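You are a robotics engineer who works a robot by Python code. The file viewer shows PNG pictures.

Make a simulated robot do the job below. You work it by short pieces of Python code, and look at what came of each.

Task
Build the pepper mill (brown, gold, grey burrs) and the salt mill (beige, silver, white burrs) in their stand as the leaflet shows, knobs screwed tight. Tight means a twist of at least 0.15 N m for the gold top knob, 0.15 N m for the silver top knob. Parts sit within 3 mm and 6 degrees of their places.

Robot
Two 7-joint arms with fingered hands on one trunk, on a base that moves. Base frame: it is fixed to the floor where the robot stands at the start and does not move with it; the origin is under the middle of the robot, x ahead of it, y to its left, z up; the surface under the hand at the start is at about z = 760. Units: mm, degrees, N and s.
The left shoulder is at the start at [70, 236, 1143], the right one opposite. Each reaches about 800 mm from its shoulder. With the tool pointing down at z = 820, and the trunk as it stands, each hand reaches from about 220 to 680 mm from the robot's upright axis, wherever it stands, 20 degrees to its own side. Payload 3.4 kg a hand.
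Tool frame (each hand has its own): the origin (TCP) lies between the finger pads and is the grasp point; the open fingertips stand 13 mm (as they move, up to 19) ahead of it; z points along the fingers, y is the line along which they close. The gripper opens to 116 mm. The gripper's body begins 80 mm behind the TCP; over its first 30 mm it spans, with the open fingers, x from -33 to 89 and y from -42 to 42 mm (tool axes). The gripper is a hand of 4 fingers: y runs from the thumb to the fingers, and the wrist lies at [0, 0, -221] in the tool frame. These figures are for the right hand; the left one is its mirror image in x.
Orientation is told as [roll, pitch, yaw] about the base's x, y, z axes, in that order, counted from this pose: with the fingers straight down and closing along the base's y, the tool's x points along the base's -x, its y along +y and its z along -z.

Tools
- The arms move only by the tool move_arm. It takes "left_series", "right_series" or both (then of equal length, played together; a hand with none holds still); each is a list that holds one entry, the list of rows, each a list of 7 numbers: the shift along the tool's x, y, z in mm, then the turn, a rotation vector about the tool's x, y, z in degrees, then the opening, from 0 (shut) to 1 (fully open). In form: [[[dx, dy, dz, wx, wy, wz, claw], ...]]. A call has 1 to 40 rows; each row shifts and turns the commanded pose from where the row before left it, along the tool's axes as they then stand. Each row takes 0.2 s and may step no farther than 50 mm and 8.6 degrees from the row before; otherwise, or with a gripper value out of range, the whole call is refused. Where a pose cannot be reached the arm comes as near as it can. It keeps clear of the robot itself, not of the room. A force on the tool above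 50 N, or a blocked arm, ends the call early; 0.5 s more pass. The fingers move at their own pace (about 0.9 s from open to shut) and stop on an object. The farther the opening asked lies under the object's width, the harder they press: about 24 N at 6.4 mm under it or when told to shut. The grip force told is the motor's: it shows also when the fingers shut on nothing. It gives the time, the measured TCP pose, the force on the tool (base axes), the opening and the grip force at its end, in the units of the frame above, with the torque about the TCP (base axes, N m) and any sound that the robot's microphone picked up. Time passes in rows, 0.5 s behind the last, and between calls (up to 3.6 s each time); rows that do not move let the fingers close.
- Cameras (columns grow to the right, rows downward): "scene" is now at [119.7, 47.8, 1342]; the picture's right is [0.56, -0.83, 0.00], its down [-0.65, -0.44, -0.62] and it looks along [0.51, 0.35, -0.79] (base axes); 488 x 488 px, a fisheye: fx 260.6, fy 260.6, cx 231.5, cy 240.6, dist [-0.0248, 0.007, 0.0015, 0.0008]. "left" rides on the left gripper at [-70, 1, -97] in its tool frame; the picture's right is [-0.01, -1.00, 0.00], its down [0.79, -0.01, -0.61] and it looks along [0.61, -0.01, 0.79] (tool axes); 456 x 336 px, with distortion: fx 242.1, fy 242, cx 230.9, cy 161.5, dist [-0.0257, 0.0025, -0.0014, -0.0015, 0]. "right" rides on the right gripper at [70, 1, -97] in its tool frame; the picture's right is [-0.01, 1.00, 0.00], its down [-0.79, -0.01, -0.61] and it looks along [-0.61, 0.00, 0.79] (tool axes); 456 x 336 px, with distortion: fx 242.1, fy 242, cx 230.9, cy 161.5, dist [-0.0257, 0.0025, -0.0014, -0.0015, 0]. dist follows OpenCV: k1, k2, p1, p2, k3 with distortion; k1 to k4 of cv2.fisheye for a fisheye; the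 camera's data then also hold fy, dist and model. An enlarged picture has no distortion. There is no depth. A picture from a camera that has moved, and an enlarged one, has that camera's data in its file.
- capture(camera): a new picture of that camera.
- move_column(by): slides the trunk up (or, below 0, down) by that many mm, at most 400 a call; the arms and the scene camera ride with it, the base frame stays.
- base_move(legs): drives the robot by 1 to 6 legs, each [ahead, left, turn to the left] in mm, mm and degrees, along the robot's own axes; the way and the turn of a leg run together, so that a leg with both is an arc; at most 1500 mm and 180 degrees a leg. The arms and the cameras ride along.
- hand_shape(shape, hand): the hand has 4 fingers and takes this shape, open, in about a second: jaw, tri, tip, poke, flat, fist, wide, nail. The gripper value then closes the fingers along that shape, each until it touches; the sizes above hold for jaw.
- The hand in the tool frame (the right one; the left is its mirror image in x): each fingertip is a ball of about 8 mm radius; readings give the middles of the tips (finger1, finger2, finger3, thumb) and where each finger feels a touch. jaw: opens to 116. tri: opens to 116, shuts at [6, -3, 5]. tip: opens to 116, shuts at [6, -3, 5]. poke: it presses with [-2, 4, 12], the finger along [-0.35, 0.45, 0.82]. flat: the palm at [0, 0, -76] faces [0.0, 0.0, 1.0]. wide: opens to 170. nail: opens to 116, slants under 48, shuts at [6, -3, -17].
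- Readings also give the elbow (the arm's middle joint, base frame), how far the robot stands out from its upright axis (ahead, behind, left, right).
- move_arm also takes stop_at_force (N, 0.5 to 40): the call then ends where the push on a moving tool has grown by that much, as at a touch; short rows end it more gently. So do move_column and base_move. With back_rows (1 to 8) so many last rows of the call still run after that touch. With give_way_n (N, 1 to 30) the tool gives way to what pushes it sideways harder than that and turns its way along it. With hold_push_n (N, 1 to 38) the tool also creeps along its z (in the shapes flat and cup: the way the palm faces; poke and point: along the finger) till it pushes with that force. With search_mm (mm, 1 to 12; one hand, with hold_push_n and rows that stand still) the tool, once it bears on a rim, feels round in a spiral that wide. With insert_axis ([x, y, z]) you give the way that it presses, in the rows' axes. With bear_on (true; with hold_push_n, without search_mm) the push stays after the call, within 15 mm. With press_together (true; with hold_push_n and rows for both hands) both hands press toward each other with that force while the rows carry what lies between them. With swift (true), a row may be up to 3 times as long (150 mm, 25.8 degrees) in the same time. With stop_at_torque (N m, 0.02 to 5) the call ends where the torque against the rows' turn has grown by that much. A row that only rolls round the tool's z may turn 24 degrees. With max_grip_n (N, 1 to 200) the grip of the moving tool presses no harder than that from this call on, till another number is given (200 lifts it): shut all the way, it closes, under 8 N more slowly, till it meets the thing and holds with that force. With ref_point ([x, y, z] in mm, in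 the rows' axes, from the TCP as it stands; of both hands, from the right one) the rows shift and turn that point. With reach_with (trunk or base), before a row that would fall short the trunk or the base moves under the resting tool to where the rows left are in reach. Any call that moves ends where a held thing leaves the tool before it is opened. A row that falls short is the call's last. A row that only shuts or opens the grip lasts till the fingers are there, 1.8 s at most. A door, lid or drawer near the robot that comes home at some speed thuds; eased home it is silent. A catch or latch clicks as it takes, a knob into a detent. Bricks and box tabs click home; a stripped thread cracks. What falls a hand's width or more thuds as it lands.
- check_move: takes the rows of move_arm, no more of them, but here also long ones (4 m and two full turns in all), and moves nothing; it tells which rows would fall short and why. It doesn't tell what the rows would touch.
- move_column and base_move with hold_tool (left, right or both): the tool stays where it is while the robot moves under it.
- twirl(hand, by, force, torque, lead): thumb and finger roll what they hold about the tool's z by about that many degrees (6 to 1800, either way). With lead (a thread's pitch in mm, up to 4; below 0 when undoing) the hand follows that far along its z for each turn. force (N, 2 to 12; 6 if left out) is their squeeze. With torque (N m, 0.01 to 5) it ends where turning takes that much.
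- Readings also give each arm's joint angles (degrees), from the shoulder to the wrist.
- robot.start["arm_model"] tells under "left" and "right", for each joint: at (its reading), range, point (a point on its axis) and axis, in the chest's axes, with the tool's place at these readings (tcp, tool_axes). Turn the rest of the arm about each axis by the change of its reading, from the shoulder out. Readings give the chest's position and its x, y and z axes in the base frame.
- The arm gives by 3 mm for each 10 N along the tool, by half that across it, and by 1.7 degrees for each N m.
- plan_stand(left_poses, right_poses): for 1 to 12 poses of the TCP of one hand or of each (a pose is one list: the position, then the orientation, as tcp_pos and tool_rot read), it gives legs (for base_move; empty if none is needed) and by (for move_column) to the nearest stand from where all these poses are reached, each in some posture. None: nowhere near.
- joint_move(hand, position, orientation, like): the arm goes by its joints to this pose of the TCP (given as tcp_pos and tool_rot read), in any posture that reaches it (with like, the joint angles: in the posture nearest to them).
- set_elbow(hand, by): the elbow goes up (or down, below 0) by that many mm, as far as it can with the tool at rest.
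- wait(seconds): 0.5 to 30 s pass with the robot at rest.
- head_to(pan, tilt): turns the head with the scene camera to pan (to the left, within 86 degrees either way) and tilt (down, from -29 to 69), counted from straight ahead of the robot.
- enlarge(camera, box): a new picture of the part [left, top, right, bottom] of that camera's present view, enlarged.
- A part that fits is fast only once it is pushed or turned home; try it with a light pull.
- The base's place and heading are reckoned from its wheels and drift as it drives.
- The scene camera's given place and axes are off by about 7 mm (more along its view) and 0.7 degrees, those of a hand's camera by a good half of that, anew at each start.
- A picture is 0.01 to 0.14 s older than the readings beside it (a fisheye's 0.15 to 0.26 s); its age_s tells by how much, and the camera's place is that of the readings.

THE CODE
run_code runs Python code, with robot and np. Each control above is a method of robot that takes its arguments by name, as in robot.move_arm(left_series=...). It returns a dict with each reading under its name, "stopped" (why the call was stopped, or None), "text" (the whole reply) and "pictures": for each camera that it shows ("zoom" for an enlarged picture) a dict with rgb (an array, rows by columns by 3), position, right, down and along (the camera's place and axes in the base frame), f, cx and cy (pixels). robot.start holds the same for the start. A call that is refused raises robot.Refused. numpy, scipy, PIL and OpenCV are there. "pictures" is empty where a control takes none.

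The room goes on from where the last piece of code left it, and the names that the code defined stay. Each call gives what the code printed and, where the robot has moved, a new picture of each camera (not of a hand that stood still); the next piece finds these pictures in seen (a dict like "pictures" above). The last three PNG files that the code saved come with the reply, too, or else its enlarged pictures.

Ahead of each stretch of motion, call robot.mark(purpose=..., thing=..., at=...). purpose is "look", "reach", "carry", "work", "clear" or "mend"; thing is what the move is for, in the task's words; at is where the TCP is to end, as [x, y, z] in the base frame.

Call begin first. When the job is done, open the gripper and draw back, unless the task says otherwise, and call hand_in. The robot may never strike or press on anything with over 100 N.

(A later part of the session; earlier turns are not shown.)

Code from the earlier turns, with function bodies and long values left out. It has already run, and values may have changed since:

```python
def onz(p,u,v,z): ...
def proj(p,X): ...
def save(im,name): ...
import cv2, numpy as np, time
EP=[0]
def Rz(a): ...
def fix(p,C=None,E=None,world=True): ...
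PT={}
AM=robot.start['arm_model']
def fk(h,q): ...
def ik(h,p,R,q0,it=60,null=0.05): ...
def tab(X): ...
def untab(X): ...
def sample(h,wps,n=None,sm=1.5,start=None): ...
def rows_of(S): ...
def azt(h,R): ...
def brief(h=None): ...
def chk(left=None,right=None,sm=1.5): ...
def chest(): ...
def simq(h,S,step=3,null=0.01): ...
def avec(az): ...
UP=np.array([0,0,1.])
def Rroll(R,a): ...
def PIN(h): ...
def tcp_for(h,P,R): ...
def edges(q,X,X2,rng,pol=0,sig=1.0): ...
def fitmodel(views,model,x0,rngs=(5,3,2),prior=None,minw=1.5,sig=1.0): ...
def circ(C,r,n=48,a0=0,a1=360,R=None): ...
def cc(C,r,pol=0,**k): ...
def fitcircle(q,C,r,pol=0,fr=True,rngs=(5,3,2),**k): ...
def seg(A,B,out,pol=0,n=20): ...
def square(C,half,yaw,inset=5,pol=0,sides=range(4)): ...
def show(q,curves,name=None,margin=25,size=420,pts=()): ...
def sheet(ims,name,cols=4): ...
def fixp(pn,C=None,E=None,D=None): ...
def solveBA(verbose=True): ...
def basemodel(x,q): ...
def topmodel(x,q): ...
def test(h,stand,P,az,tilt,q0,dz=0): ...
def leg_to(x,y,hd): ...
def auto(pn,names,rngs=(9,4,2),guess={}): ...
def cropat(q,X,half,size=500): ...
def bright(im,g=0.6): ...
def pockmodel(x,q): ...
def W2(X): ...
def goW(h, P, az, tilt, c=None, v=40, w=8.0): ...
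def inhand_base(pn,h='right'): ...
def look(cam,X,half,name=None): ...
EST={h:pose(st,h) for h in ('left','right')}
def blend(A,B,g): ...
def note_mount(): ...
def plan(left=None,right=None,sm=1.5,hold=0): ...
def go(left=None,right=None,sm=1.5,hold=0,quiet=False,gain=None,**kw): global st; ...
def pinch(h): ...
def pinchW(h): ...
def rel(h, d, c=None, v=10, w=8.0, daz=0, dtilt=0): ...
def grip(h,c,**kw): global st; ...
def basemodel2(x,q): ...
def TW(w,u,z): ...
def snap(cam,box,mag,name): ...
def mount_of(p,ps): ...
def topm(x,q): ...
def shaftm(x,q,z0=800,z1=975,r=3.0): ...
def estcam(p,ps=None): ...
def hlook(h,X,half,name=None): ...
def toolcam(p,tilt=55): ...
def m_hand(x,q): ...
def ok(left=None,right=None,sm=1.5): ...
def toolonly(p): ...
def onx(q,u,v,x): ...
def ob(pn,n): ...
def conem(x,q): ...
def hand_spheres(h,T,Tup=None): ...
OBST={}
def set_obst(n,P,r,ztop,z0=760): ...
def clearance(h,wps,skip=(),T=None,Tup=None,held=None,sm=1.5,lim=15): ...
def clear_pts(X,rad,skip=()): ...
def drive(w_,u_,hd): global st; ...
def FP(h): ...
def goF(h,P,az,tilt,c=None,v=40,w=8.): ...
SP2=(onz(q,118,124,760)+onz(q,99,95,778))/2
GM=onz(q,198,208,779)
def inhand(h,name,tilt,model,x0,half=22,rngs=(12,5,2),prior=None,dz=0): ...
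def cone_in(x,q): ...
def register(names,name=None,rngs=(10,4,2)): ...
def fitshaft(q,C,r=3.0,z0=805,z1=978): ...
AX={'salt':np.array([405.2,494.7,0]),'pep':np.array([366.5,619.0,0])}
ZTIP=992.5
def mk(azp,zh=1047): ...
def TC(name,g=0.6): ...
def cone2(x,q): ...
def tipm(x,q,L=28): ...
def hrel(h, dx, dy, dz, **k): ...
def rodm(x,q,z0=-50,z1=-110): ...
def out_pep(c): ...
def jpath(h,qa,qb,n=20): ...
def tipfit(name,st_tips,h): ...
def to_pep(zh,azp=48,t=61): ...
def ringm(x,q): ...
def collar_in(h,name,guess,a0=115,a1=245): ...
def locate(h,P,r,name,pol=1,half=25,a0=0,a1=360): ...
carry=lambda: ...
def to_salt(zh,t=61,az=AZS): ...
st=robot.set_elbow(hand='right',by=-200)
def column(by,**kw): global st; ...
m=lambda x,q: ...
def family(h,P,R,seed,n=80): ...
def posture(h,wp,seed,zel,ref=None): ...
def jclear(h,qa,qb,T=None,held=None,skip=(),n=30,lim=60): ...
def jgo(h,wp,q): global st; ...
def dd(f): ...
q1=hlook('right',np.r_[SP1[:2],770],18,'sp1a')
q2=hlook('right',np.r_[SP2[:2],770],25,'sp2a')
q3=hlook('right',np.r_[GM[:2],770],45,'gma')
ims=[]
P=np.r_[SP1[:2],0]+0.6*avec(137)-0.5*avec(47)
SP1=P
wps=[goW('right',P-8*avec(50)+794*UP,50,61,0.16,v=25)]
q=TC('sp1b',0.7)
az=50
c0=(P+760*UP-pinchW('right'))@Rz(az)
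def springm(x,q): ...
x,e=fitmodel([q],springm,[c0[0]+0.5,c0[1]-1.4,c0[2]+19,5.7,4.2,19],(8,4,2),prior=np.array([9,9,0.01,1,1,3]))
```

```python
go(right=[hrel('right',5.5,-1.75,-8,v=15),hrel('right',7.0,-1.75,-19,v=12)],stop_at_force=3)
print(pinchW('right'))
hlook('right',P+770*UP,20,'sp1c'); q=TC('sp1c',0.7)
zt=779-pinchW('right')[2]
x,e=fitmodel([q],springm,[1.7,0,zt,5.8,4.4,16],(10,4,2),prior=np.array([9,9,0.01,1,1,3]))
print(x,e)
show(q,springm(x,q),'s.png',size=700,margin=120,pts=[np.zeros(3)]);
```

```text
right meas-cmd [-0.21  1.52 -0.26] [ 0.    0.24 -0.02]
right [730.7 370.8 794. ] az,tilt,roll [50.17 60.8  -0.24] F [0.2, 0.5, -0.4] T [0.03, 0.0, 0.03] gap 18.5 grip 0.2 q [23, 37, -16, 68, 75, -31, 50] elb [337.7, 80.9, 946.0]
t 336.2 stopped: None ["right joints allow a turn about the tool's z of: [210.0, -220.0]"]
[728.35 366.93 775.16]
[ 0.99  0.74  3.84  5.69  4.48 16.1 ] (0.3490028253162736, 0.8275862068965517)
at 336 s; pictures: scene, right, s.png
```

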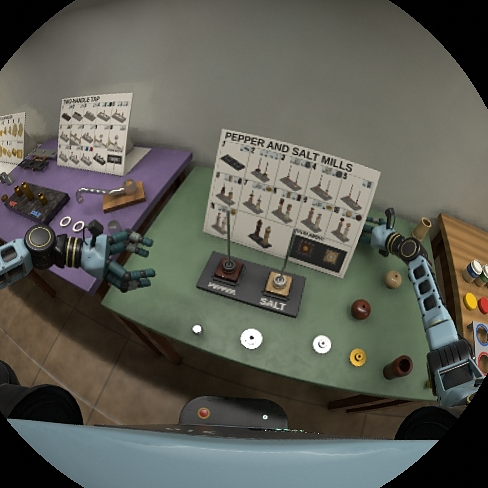

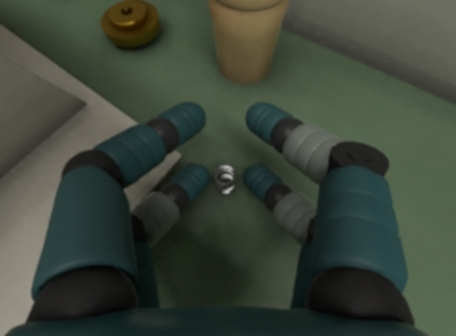

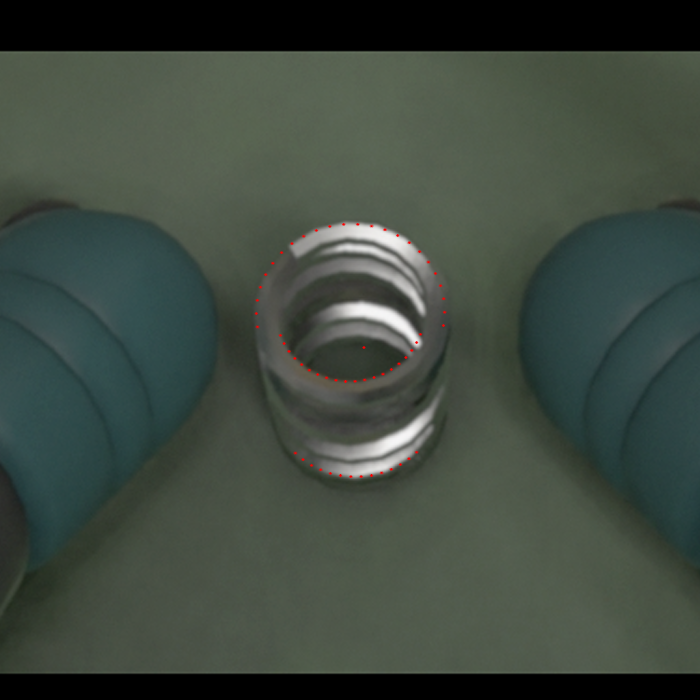

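```python
go(right=[hrel('right',0.6,0.7,-5.3,v=8)],stop_at_force=2)
print(pinchW('right'))
hlook('right',P+770*UP,20,'sp1d'); q=TC('sp1d',0.7)
zt=779-pinchW('right')[2]
x,e=fitmodel([q],springm,[0.4,0,zt,5.8,4.4,16],(10,4,2),prior=np.array([9,9,0.01,1,1,3]))
print(x,e)
show(q,springm(x,q),'s.png',size=700,margin=120,pts=[np.zeros(3)]);
wps=[hrel('right',-3,0,25,v=15),goW('right',TW(440,270,850),52,61,v=35)]+to_pep(1047)
print(clearance('right',wps,skip=('spring1',),T=11.5,held=[(0,6),(-5,6)],lim=30)); ok(right=wps)
S=sample('right',wps,start=EST['right']); 
try:
    print(simq('right',S))
except Exception as ex: print(ex)
```

```text
right meas-cmd [ 1.49 -1.57  0.01] [-0.03  0.14 -0.11]
right [732.2 369.  788.9] az,tilt,roll [50.06 60.8  -0.2 ] F [0.0, -0.1, -0.8] T [0.0, -0.05, 0.01] gap 18.5 grip 0.0 q [23, 36, -16, 66, 76, -30, 48] elb [338.0, 81.1, 946.5]
t 337.4 stopped: None ["right joints allow a turn about the tool's z of: [210.0, -220.0]"]
[728.56 367.45 769.86]
[ 0.53  0.93  9.14  5.13  4.27 14.23] (1.000112306834099, 0.5)
right clearance {'table': (-1.1, 0.0)} of 22
-1.1378064643082553
22 rows: every row is in reach
0 [731, 370, 789] [24, 36, -17, 66, 75, -30, 49] err 0 elb [339, 85, 946]
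3 [722, 358, 827] [20, 42, -15, 76, 71, -33, 58] err 0 elb [335, 57, 955]
6 [661, 323, 904] [1, 57, -2, 102, 72, -37, 74] err 0 elb [307, -23, 993]
9 [580, 330, 980] [-18, 63, 19, 125, 69, -43, 89] err 0 elb [282, -61, 1022]
12 [528, 415, 1042] [18, 71, -11, 131, 65, -49, 107] err 0 elb [343, -32, 1059]
15 [464, 504, 1073] [44, 47, -33, 133, 45, -72, 123] err 0 elb [390, 76, 1016]
18 [400, 584, 1074] [55, 23, -51, 128, 21, -91, 138] err 0 elb [393, 201, 1007]
21 [369, 621, 1069] [57, 10, -59, 121, 10, -99, 144] err 0 elb [373, 261, 1007]
22 [369, 621, 1066] [57, 10, -59, 121, 10, -99, 144] err 0 elb [371, 261, 1004]
None
at 337 s; pictures: scene, right, s.png
```

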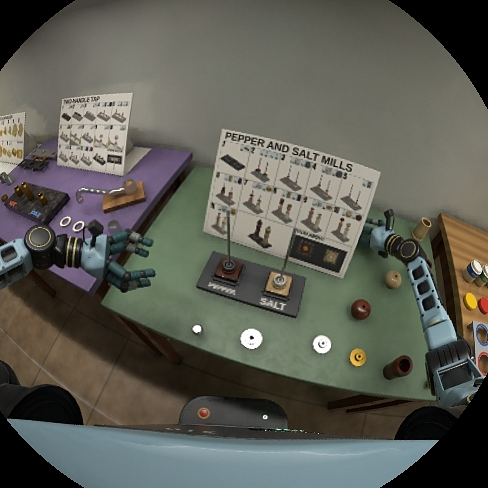

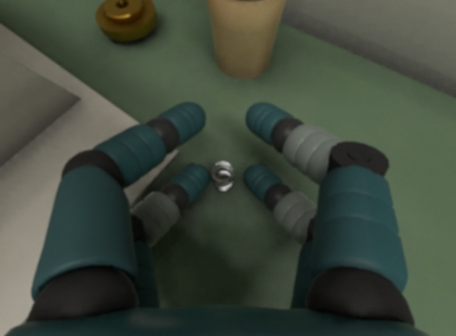

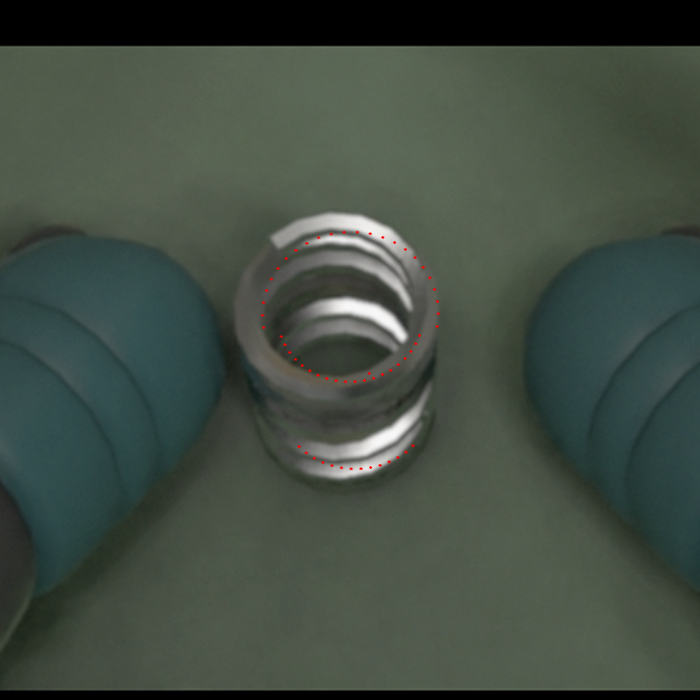

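```python
go(right=[hrel('right',0.6,1.9,-0.3,v=5)])
print(pinchW('right'))
hlook('right',P+770*UP,20,'sp1e'); q=TC('sp1e',0.7)
def fitspring(q,g,zt,pr=0.01):
    best=None
    for dx in (-1,0,1):
        for dy in (-1,0,1):
            x,e=fitmodel([q],springm,[g[0]+dx,g[1]+dy,zt,5.75,4.45,16],(6,3,2),prior=np.array([9,9,pr,0.15,0.15,2]))
            if best is None or e[1]>best[1][1]: best=(x,e)
    return best
zt=779-pinchW('right')[2]
x,e=fitspring(q,(0.4,0),zt)
print(x,e)
show(q,springm(x,q),'s.png',size=700,margin=120,pts=[np.zeros(3)]);
```

```text
right meas-cmd [-0.01  0.04 -1.09] [-0.02  0.1  -0.18]
right [730.  371.9 787.5] az,tilt,roll [49.96 60.8  -0.2 ] F [0.2, 0.1, 0.5] T [0.0, 0.0, 0.03] gap 18.5 grip 0.2 q [23, 36, -16, 67, 75, -30, 49] elb [338.1, 85.0, 946.8]
t 338.1 stopped: None ["right joints allow a turn about the tool's z of: [210.0, -220.0]"]
[727.48 369.14 769.29]
[ 0.77  0.26  9.71  5.8   4.44 15.61] (0.39264147144805256, 0.7931034482758621)
at 338 s; pictures: scene, s.png
```

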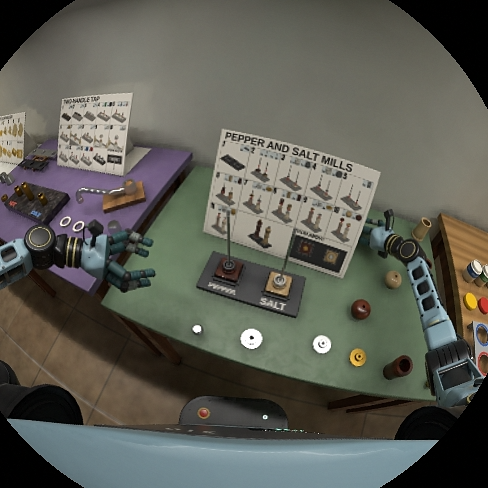

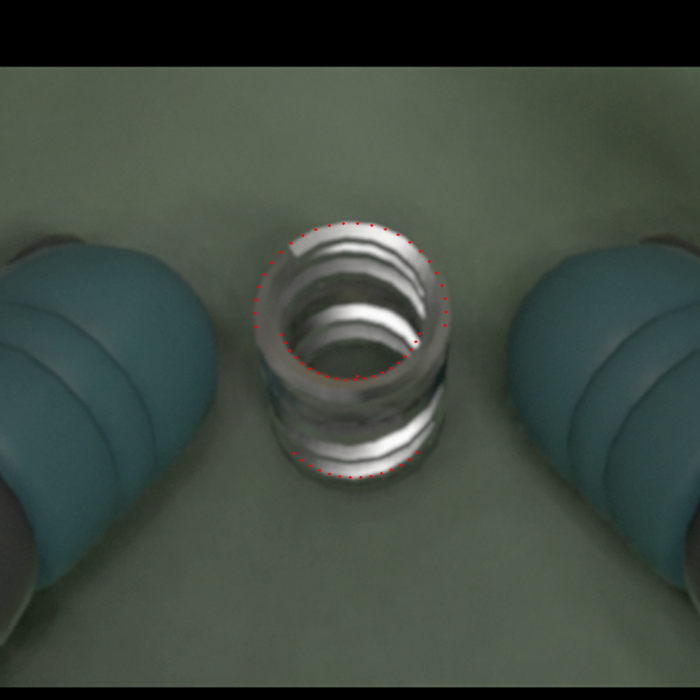

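```python
grip('right',0.03,max_grip_n=5)
hlook('right',pinchW('right'),20,'sp1f'); q=TC('sp1f',0.7)
x,e=fitspring(q,(0.5,0),9.7); print(x,e)
im1=show(q,springm(x,q),size=600,margin=120,pts=[np.zeros(3)])
good=e[1]>0.6 and abs(x[0])<2.5 and abs(x[1])<1.5
save(im1,'s.png')
if good:
    robot.mark(purpose='carry',thing='spring',at=[float(v) for v in goW('right',AX['pep']+816*UP,48,61)['p']])
    wps=[hrel('right',-3,0,25,v=15),goW('right',TW(440,270,850),52,61,v=35)]+to_pep(1047)
    go(right=wps)
    OBST.pop('spring1',None)
    hlook('right',pinchW('right')-20*UP,30,'sp1g'); q=TC('sp1g',0.7)
    x,e=fitspring(q,(0.5,0),9.7); print(x,e)
    t0=(AX['pep']+ZTIP*UP-pinchW('right'))@Rz(48); print(t0)
    im2=show(q,springm(x,q)+tipm(np.r_[t0,2.05],q),size=700,margin=60,pts=[np.zeros(3)])
    save(im2,'s2.png')
```

```text
right [729.9 372.1 787.4] az,tilt,roll [50.06 60.8  -0.2 ] F [-0.6, 0.1, -0.1] T [0.04, 0.0, 0.0] gap 8.8 grip 5.1 q [23, 36, -16, 67, 75, -30, 49] elb [338.1, 85.0, 946.8]
t 343.2 stopped: None ['right_touch: [-, [-18.5, 5.4, 3.3], [-17.5, -5.1, 4.7], -]', "right joints allow a turn about the tool's z of: [210.0, -220.0]"]
[[19.2, 4.9, 1.8], [-18.5, 12.1, 3.7], [-20.0, -12.4, 3.6], [19.5, -9.0, 3.3]]
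[ 0.27 -0.83  9.7   5.8   4.48 11.66] (0.44720875159579826, 0.7758620689655172)
right meas-cmd [-1.38 -0.98 -0.54] [-0.34 -0.09  0.01]
right [ 367.4  620.2 1065.5] az,tilt,roll [47.91 60.8   0.29] F [0.1, -0.8, 0.1] T [0.0, 0.01, -0.01] gap 8.7 grip 5.2 q [57, 11, -59, 122, 10, -99, 144] elb [374.3, 261.5, 1007.1]
t 348.0 stopped: None ['right_touch: [-, [-18.7, 6.9, 3.9], [-18.5, -5.6, 3.9], -]', "right joints allow a turn about the tool's z of: [50.0, -360.0]"]
[ 0.08 -0.93  9.7   6.    4.38 17.5 ] (0.18291010107159258, 0.896551724137931)
[  0.86  -0.14 -54.24]
at 348 s; pictures: scene, right, s.png, s2.png
```

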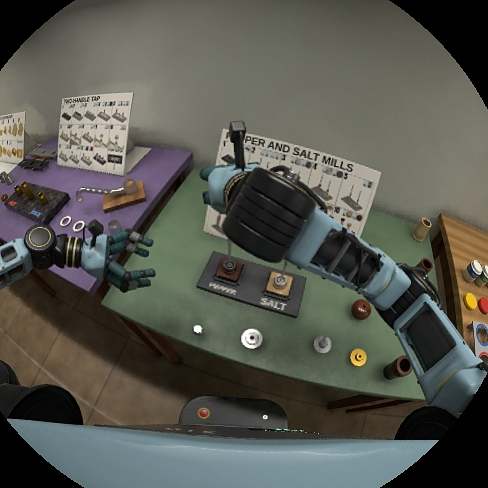

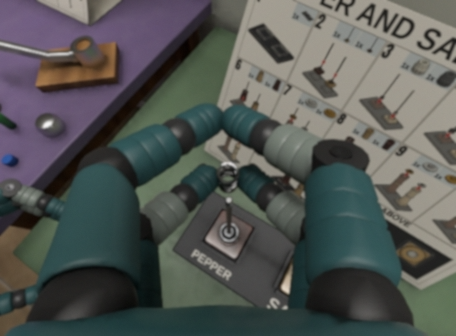

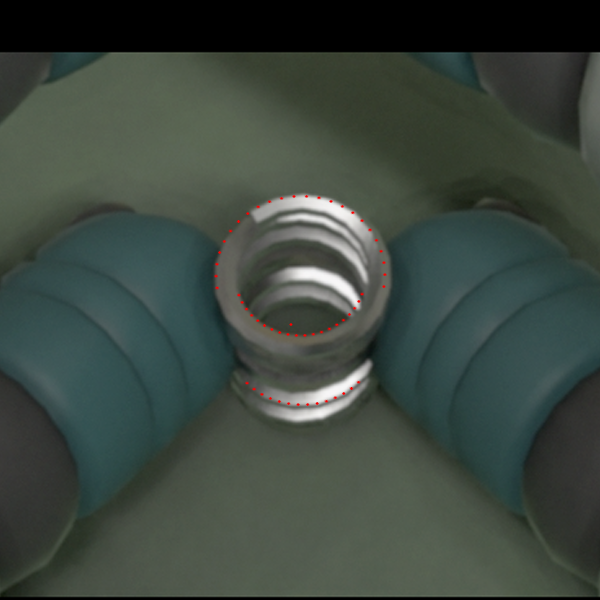

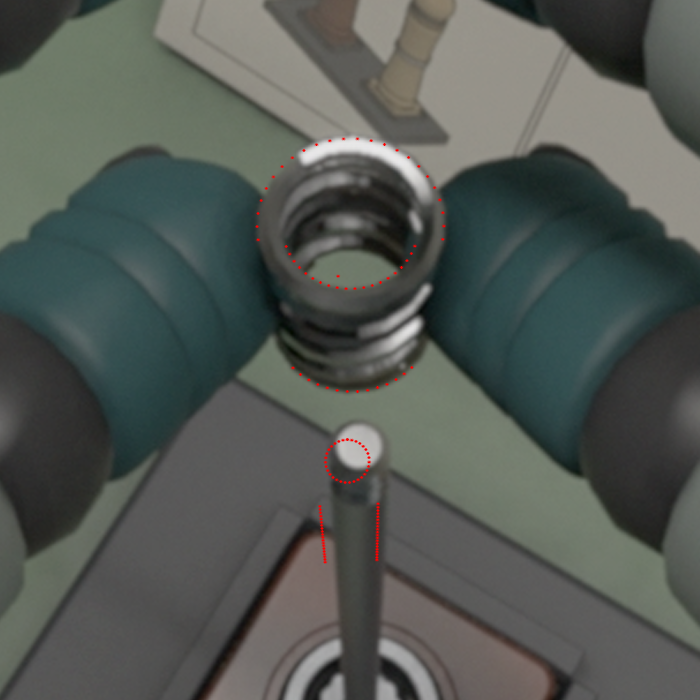

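```python
xsp=x.copy()
xt,e=fitmodel([q],tipm,[t0[0]+1.7,t0[1]-1.1,t0[2],2.05],(6,3,2),prior=np.array([9,9,0.5,0.3])); print(xt,e)
show(q,tipm(xt,q),'s.png',size=500,margin=60)
if e[1]>0.6:
    d=xt[:2]-xsp[:2]; print(d)
    dz=xt[2]+9.0+3.5
    go(right=[hrel('right',d[0],d[1],dz*0.5,v=15),hrel('right',d[0],d[1],dz,v=12)])
    print(pinchW('right'))
    hlook('right',pinchW('right')-15*UP,30,'sp1h'); q=TC('sp1h',0.7)
    x,e=fitspring(q,xsp[:2],9.7); print(x,e)
    xr,e=fitmodel([q],rodm,[x[0],x[1],0],(10,4,2),prior=np.array([1.0,9,2])); print(xr,e)
    show(q,springm(x,q)+rodm(xr,q)+[circ([x[0],x[1],-12.5],2.05,n=16)],'s2.png',size=700,margin=60,pts=[np.zeros(3)]);
```

```text
[  2.26  -1.19 -54.39   2.08] (0.23333032036669193, 0.9722222222222222)
[ 2.18 -0.26]
right meas-cmd [-1.24 -1.64 -1.69] [-0.02 -0.17  0.2 ]
right [ 368.5  620.5 1022.2] az,tilt,roll [48.11 61.    0.29] F [-0.6, 0.0, -1.0] T [-0.05, 0.01, 0.03] gap 8.7 grip 4.6 q [53, 14, -63, 122, 6, -94, 147] elb [367.8, 241.5, 988.9]
t 349.7 stopped: None ['right_touch: [-, [-19.3, 7.0, 3.3], [-19.4, -5.6, 4.4], -]', "right joints allow a turn about the tool's z of: [50.0, -360.0]"]
[ 367.19  619.49 1004.43]
[ 0.16 -0.92  9.7   5.95  4.42 14.05] (0.3412293570645677, 0.7586206896551724)
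[ 2.02 -1.08  0.09] (0.05727981068361341, 0.98)
at 350 s; pictures: scene, right, s.png, s2.png
```

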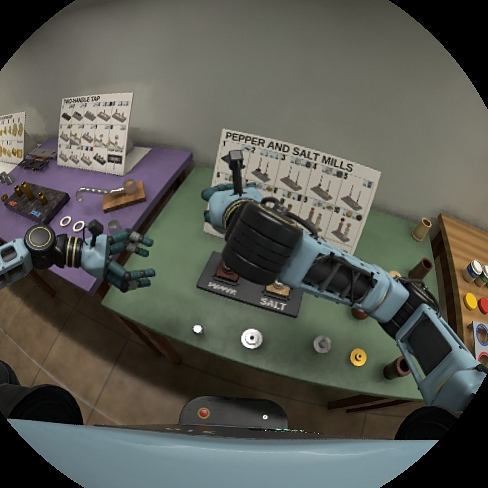

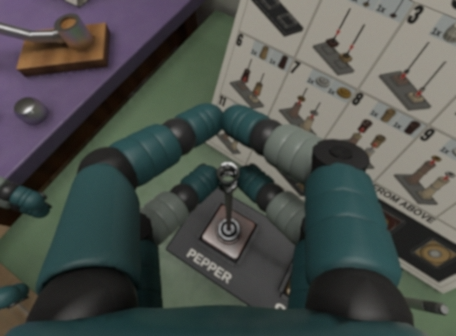

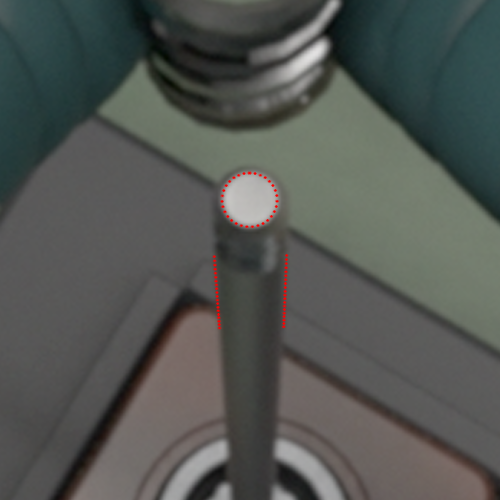

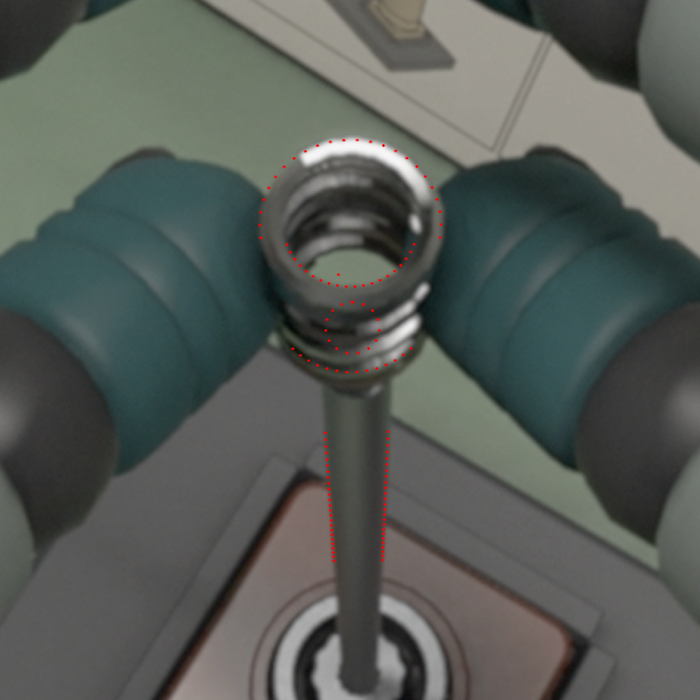

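```python
go(right=[hrel('right',0.7,-0.1,-3,v=6),hrel('right',0.7,-0.1,-27,v=8)],stop_at_force=2)
print(pinchW('right'))
hlook('right',pinchW('right')-5*UP,30,'sp1i'); q=TC('sp1i',0.7)
x,e=fitspring(q,xsp[:2],9.7); print(x,e)
zt=ZTIP-pinchW('right')[2]
xt,e=fitmodel([q],lambda x,q:[cc(x[:3],x[3],0,n=32)],[x[0],x[1],zt,2.05],(10,4,2),prior=np.array([9,9,0.3,0.2])); print(xt,e)
show(q,springm(x,q)+[cc(xt[:3],xt[3])],'s2.png',size=700,margin=100,pts=[np.zeros(3)]);
```

```text
right meas-cmd [-0.98  0.42  0.04] [-0.02 -0.13  0.15]
right [369.  622.6 996.5] az,tilt,roll [48.11 61.    0.29] F [-0.4, -0.4, -0.7] T [0.01, -0.03, 0.03] gap 8.7 grip 4.9 q [51, 16, -66, 122, 3, -91, 149] elb [366.4, 232.5, 978.9]
t 351.5 stopped: None ['right_touch: [-, [-18.8, 7.2, 5.1], [-19.1, -4.3, 3.9], -]', "right joints allow a turn about the tool's z of: [50.0, -340.0]"]
[367.5  620.04 977.44]
[-0.09 -0.26  9.7   5.33  3.73 10.06] (0.4758454634952446, 0.7068965517241379)
[ 0.28 -1.58 15.07  2.44] (0.664797381267607, 0.59375)
at 352 s; pictures: scene, right, s2.png
```

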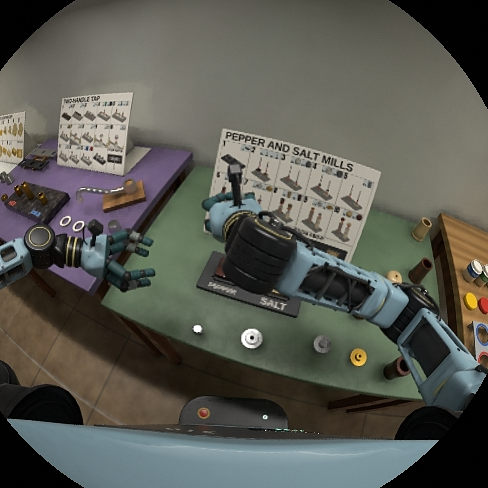

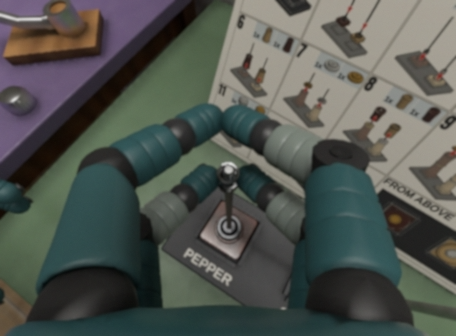

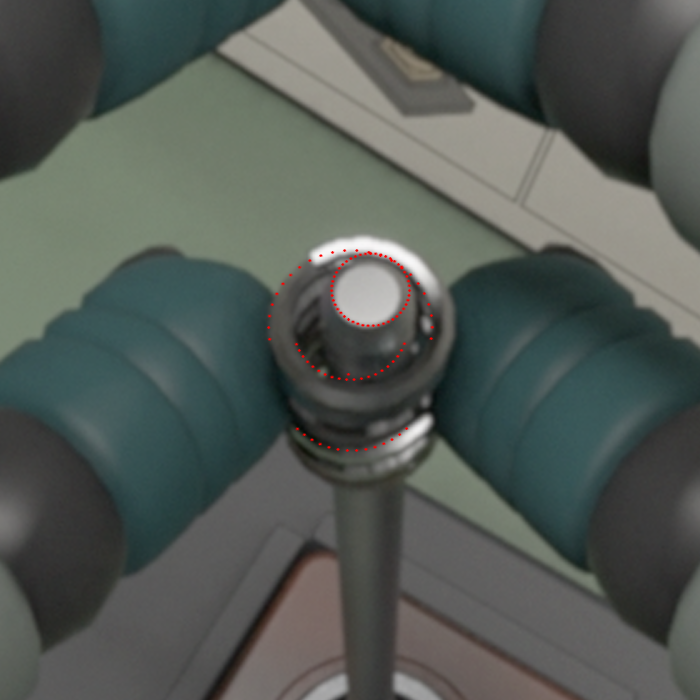

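```python
z=pinchW('right')[2]
go(right=[hrel('right',0.2,-0.3,-20,v=20),hrel('right',0.2,-0.3,850-z,v=25)],stop_at_force=2.5)
print(pinchW('right'))
hlook('right',pinchW('right')-15*UP,36,'sp1j'); q=TC('sp1j',0.7)
zc=806-pinchW('right')[2]
xc,e=fitmodel([q],lambda x,q:[cc(x[:3],11.1,0,a0=110,a1=250)],[0,-1,zc],(12,4,2),prior=np.array([9,9,0.3])); print(xc,e)
show(q,[cc(xc,11.1),cc(xc,15)],'s2.png',size=700,margin=100,pts=[np.zeros(3)]);
```

```text
right meas-cmd [0.91 0.77 1.16] [ 0.02 -0.06  0.2 ]
right [371.  623.  870.2] az,tilt,roll [48.23 61.    0.24] F [-0.3, 0.0, 0.1] T [0.02, 0.01, -0.01] gap 8.7 grip 5.5 q [34, 18, -71, 112, -14, -73, 153] elb [325.8, 188.0, 924.3]
t 357.1 stopped: None ['right_touch: [-, [-18.6, 6.6, 4.0], [-19.2, -6.8, 5.0], -]', "right joints allow a turn about the tool's z of: [60.0, -360.0]"]
[368.33 620.37 850.58]
[ -0.37  -0.5  -44.54] (0.11124200231481574, 0.9375)
at 357 s; pictures: scene, right, s2.png
```

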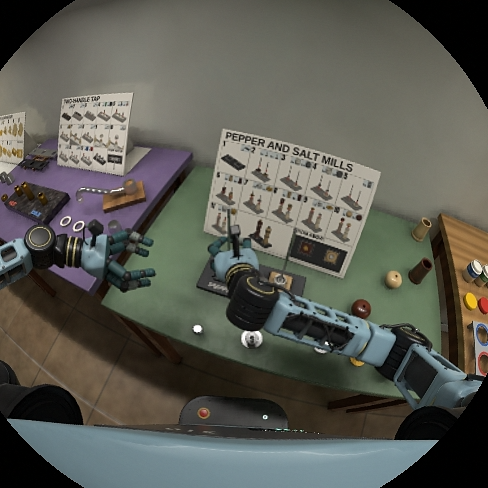

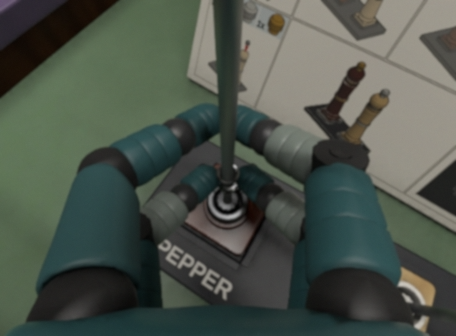

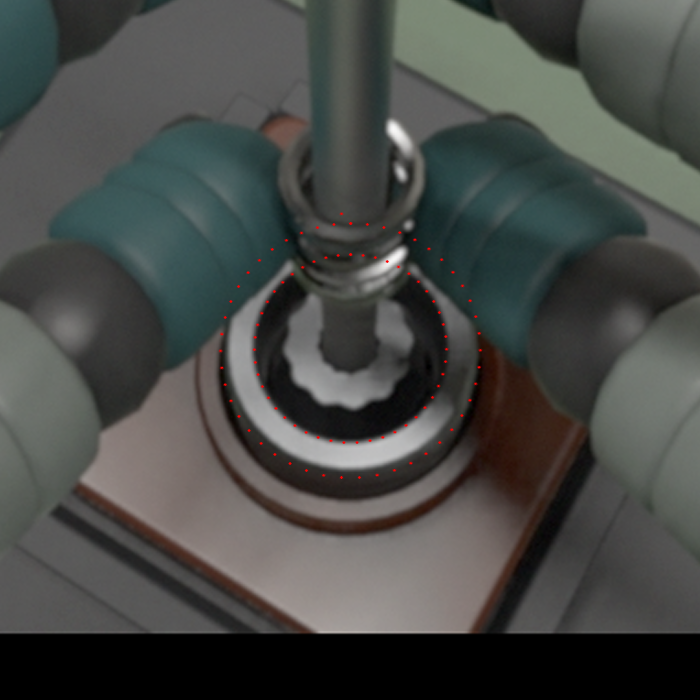

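```python
z=pinchW('right')[2]
go(right=[hrel('right',-0.3,0.2,820-z,v=20),hrel('right',-0.3,0.2,812-z,v=4)],stop_at_force=1.5)
print(pinchW('right'))
hlook('right',pinchW('right')-5*UP,30,'sp1k'); q=TC('sp1k',0.7)
show(q,[cc([0,-0.7,806-pinchW('right')[2]],15)],'s.png',size=600,margin=100,pts=[np.zeros(3)]);
```

```text
right meas-cmd [-0.29  0.17  0.  ] [-0.02 -0.07  0.01]
right [369.9 622.7 836. ] az,tilt,roll [48.11 61.    0.29] F [0.7, 0.2, 0.5] T [-0.02, 0.01, -0.04] gap 9.0 grip 5.0 q [28, 17, -69, 108, -19, -68, 152] elb [305.3, 180.2, 911.8]
t 359.5 stopped: stopped in row 6 (right hand): the force on the tool changed by as much as was asked; the commanded pose now lies on the row's line, as far along as the tool got ['right_touch: [-, [-19.3, 6.6, 4.7], [-18.9, -6.5, 5.2], -]', "right joints allow a turn about the tool's z of: [50.0, -360.0]", "stopped in row 6 (right hand): the force on the tool changed by as much as was asked; the commanded pose now lies on the row's line, as far along as the tool got"]
[367.91 620.32 816.96]
at 360 s; pictures: scene, right, s.png
```

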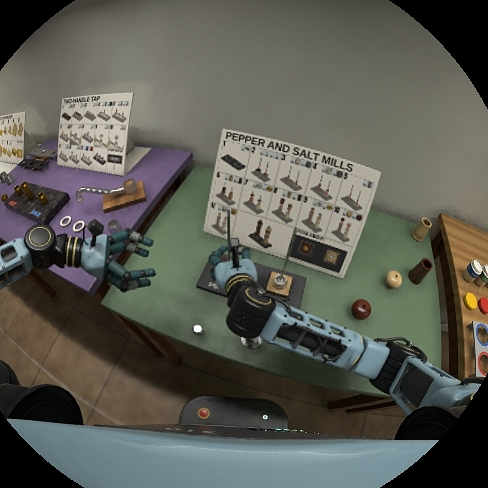

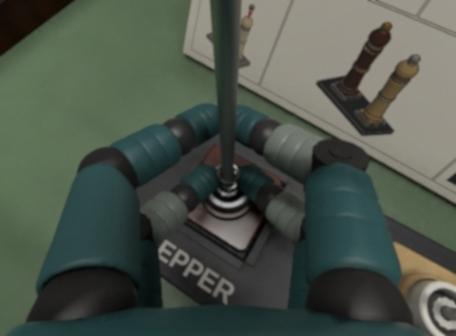

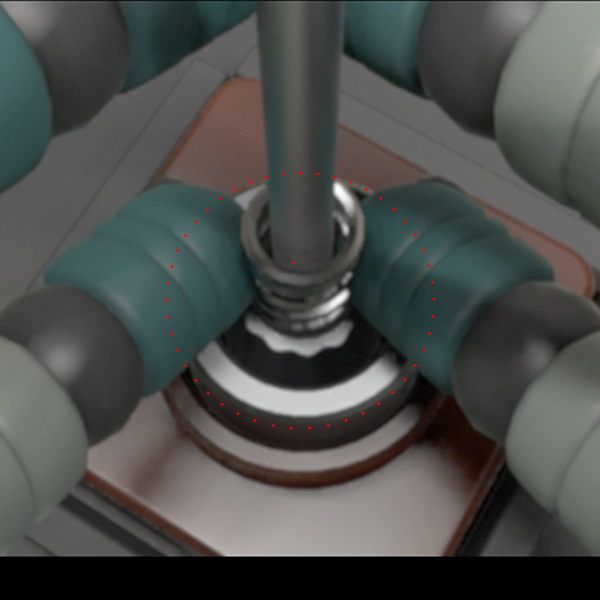

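```python
robot.mark(purpose='clear',thing='spring',at=[float(v) for v in goW('right',TW(190,420,840),66,61)['p']])
grip('right',0.2)
print(st['text'])
hlook('right',pinchW('right')-5*UP,30,'sp1l'); q=TC('sp1l',0.7)
show(q,[cc([0,-0.7,806-pinchW('right')[2]],15)],'s.png',size=600,margin=100,pts=[np.zeros(3)]);
print(robot.start['text'][:3000])
```

```text
right [369.4 623.2 835.5] az,tilt,roll [48.11 61.    0.29] F [-1.0, -0.5, 0.6] T [-0.01, 0.01, 0.01] gap 24.2 grip 0.1 q [28, 17, -69, 108, -19, -68, 152] elb [303.8, 181.5, 910.3]
t 360.8 stopped: None ["right joints allow a turn about the tool's z of: [50.0, -360.0]"]
[[19.3, 19.9, 4.0], [-19.1, 20.1, 5.7], [-18.8, -20.4, 4.1], [19.0, -19.3, 5.2]]
clock: 360.8
left_tcp_pos: [210.9, 714.2, 916.1]
left_tool_rot: [-0.4, -61.1, -39.6]
left_wrist_force: [-0.8, 0.4, -0.9]
left_mean force: [-0.18, 0.2, -0.2]
left_wrist_torque: [0.03, -0.01, 0.0]
left_finger_gap: 57.5
left_grasp_force: 0.0
left_shape: jaw
left_fingertips: [[-18.7, 36.7, 3.5], [19.4, 35.9, 5.2], [19.8, -37.5, 5.0], [-19.3, -36.5, 4.9]]
left_joint angles: [51.8, 91.2, -74.7, 119.4, 147.6, -38.9, 3.4]
left_elbow: [-222.4, 799.2, 1136.7]
right_tcp_pos: [369.4, 623.2, 835.5]
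right_tool_rot: [0.6, 61.0, -131.2]
right_wrist_force: [-1.0, -0.5, 0.6]
right_mean force: [-0.13, -0.11, 0.47]
right_wrist_torque: [-0.01, 0.01, 0.01]
right_finger_gap: 24.2
right_grasp_force: 0.1
right_shape: tip
right_fingertips: [[19.3, 19.9, 4.0], [-19.1, 20.1, 5.7], [-18.8, -20.4, 4.1], [19.0, -19.3, 5.2]]
right_joint angles: [28.2, 17.2, -68.9, 107.9, -19.4, -67.9, 152.5]
right_elbow: [303.8, 181.5, 910.3]
right joints allow a turn about the tool's z of: [50.0, -360.0]
trunk travel left (down, up): [-649.0, 291.0]
robot x, y, heading: [-23.3, 315.1, 32.3]
stands out: [529.0, 263.0, 574.0, 352.0]
chest position: [-25.2, 319.8, 1142.2]
chest axes: [[0.8461, 0.5329, -0.0018], [-0.5329, 0.8461, -0.0013], [0.0008, 0.0021, 1.0]]
head pan, tilt: [5.0, 52.0]
clock: 0.0
left_tcp_pos: [330.0, 366.5, 1095.0]
left_tool_rot: [-0.1, 0.0, 0.0]
left_wrist_force: [0.4, 0.2, 0.0]
left_wrist_torque: [-0.01, 0.01, 0.0]
left_finger_gap: 116.0
left_grasp_force: 0.1
left_shape: jaw
left_fingertips: [[-19.1, 66.7, 4.7], [19.2, 66.0, 5.0], [19.8, -66.2, 5.4], [-19.4, -66.4, 5.1]]
left_joint angles: [17.1, 100.7, 12.4, 120.8, -64.9, 109.2, -55.3]
left_elbow: [80.3, 501.7, 1208.0]
right_tcp_pos: [464.4, 96.3, 968.7]
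right_tool_rot: [-0.2, 0.1, 0.0]
right_wrist_force: [1.2, 0.0, -0.3]
right_wrist_torque: [0.01, 0.02, 0.02]
right_finger_gap: 115.8
right_grasp_force: 0.1
right_shape: jaw
right_fingertips: [[19.4, 65.9, 5.1], [-19.1, 65.8, 4.9], [-19.1, -66.0, 5.3], [18.2, -65.6, 4.7]]
right_joint angles: [90.2, -5.2, -80.9, 66.5, 86.5, -98.3, -18.5]
right_elbow: [338.8, -183.1, 1148.0]
trunk travel left (down, up): [-650.0, 290.0]
robot x, y, heading: [-6.2, 5.7, 0.0]
stands out: [510.0, 263.0, 576.0, 291.0]
chest position: [2.2, 1.4, 1143.4]
chest axes: [[1.0, 0.0, -0.0023], [0.0, 1.0, -0.0018], [0.0023, 0.0018, 1.0]]
head pan, tilt: [34.3, 51.6]
at 361 s; pictures: scene, right, s.png
```

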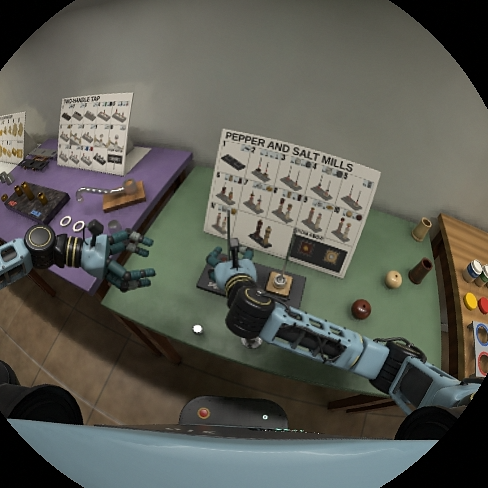

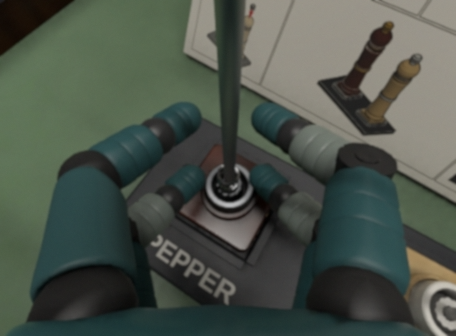

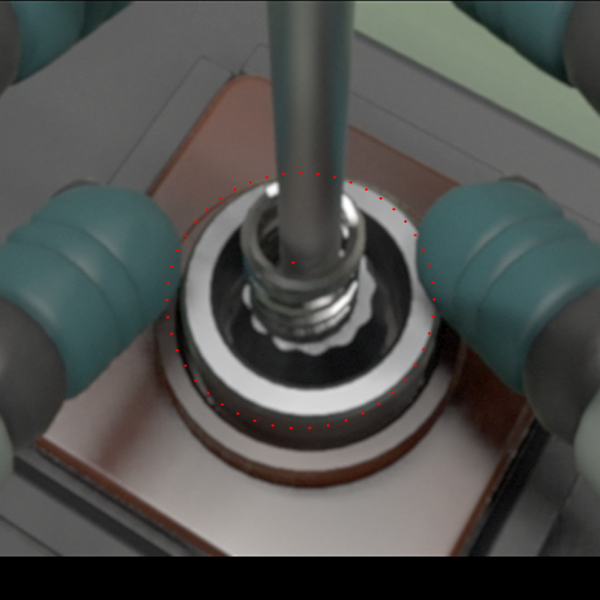

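```python
for f in (test,fk,ik,chest,leg_to,simq): dd(f)
print(AM['right']['range'])
p=fix(dict(robot.capture(camera='scene')['pictures']['scene'],cam='scene',ep=EP[0]))
b=snap('scene',[130,330,440,470],3,'basepic')
save(bright(b['rgb'],0.6),'s.png')
for z in (200,300,400):
    print(z,[ (Rz(-32.3)@(onz(b,*proj(b,onz(p,u,v,z))[0],z)-np.array([-23,315,0]))).round() if False else 0 for u,v in ((230,397),)])
print(tab(np.r_[SP2[:2],0]),tab(GM),tab(PT['yup']),tab(PT['leafBR']),tab(PT['leafFR']),tab(PT['leafTR']))
```

```text
test : stand =hd Rtilt + NULL h, az hd - tilt () =R np .array + NULL|self P () w, u 1143 dz + - Rz + NULL hd () @ R PIN + NULL h () @ - =p ik + NULL h, p R, q0 100 ('it',) () =pts pts 3 Rz + NULL hd () .T @ w, u 1143 dz + + =el '%s e%.0f el%s wr%s' np .round + NULL|self q () .astype + NULL|self int () .tolist + NULL|self () e np .round + NULL|self el () .astype + NULL|self int () .tolist + NULL|self () np .round + NULL|self pts 5 () .astype + NULL|self int () .tolist + NULL|self () % RET
fk : AM h =m np .eye + NULL|self 3 () =R np .zeros + NULL|self 3 () =t =pts =axs range + NULL 7 () =i np .array + NULL|self m 'point' i () =p0 np .array + NULL|self m 'axis' i () .append + NULL|self R, p0 @ t + () axs .append + NULL|self R, a @ () _rot + NULL a np .radians + NULL|self q, i m 'at' i - () () p0, Ri p0 @ - @ t + Ri @ =R R np .array + NULL|self m 'tcp' () @ t + R orth + NULL np .array + NULL|self m 'tool_axes' () .T () @ np .array + NULL|self pts () np .array + NULL|self axs () RET
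ik : np .array + NULL|self AM h 'range' () =rg np .array + NULL|self q0 float () .mean + NULL|self 1 () None None 1 rg None None 0 - 2 / =hw range + NULL it () =k fk + NULL h, q () np .r_ p, pp - 200 Rot .from_matrix + NULL|self R, RR .T @ () .as_rotvec + NULL|self () * =e np .vstack + NULL|self np .cross + NULL|self axs, pp pts - () .T 200 axs .T * () =J J .T np .linalg .inv + NULL|self J J .T @ 100 np .eye + NULL|self 6 () * + () @ =Ji q, mid - hw / 5 ** null * k, it 15 - < * =g np .degrees + NULL|self Ji e @ np .eye + NULL|self 7 () Ji J @ - g @ + () =dq dq min + NULL 1 20 max + NULL np .abs + NULL|self dq () .max + NULL|self () 1e-09 () / () *= =dq np .clip + NULL|self q dq + rg None None 0 2 + rg None None 1 2 - () =q fk + NULL h, q () np .linalg .norm + NULL|self np .r_ p, pp - 200 Rot .from_matrix + NULL|self R, RR .T @ () .as_rotvec + NULL|self () * () =err q err pts RET
chest : np .array + NULL|self st 'chest position' () orth + NULL np .array + NULL|self st 'chest axes' () .T () RET
leg_to : st 'robot x, y, heading' h0 - =th np .array + NULL|self x, x0 - y, y0 - 0 () Rz + NULL h0, th 2 / + () @ =D abs + NULL th () 0.001 bool(<) 1 np .radians + NULL|self th () 2 np .sin + NULL|self np .radians + NULL|self th 2 / () () * / =k float + NULL D 0 k * () float + NULL D 1 k * () float + NULL th () RET
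simq : chest + NULL () np .array + NULL|self st h '_joint angles' + () =q enumerate + NULL S () =i =_ ik + NULL h, Rc .T p, c - @ Rc .T R @ q 25 null ('it', 'null') () =pts i, step % 0 bool(==) i len + NULL S () 1 - bool(==) print + NULL i np .round + NULL|self p () .astype + NULL|self int () .tolist + NULL|self () np .round + NULL|self q () .astype + NULL|self int () .tolist + NULL|self () 'err %.0f' e % 'elb' np .round + NULL|self Rc, pts 3 @ c + () .astype + NULL|self int () .tolist + NULL|self () () RET
[[-66.0, 170.0], [-23.0, 147.0], [-147.0, 147.0], [2.0, 144.0], [-164.0, 164.0], [-115.0, 115.0], [-172.0, 172.0]]
200 [0]
300 [0]
400 [0]
[563.16 543.39   0.  ] [559.42 445.07 779.  ] [578.45 347.03 825.37] [480.07 336.13 765.29] [290.62 349.73 765.3 ] [ 442.19  340.29 1024.18]
at 361 s; pictures: s.png
```

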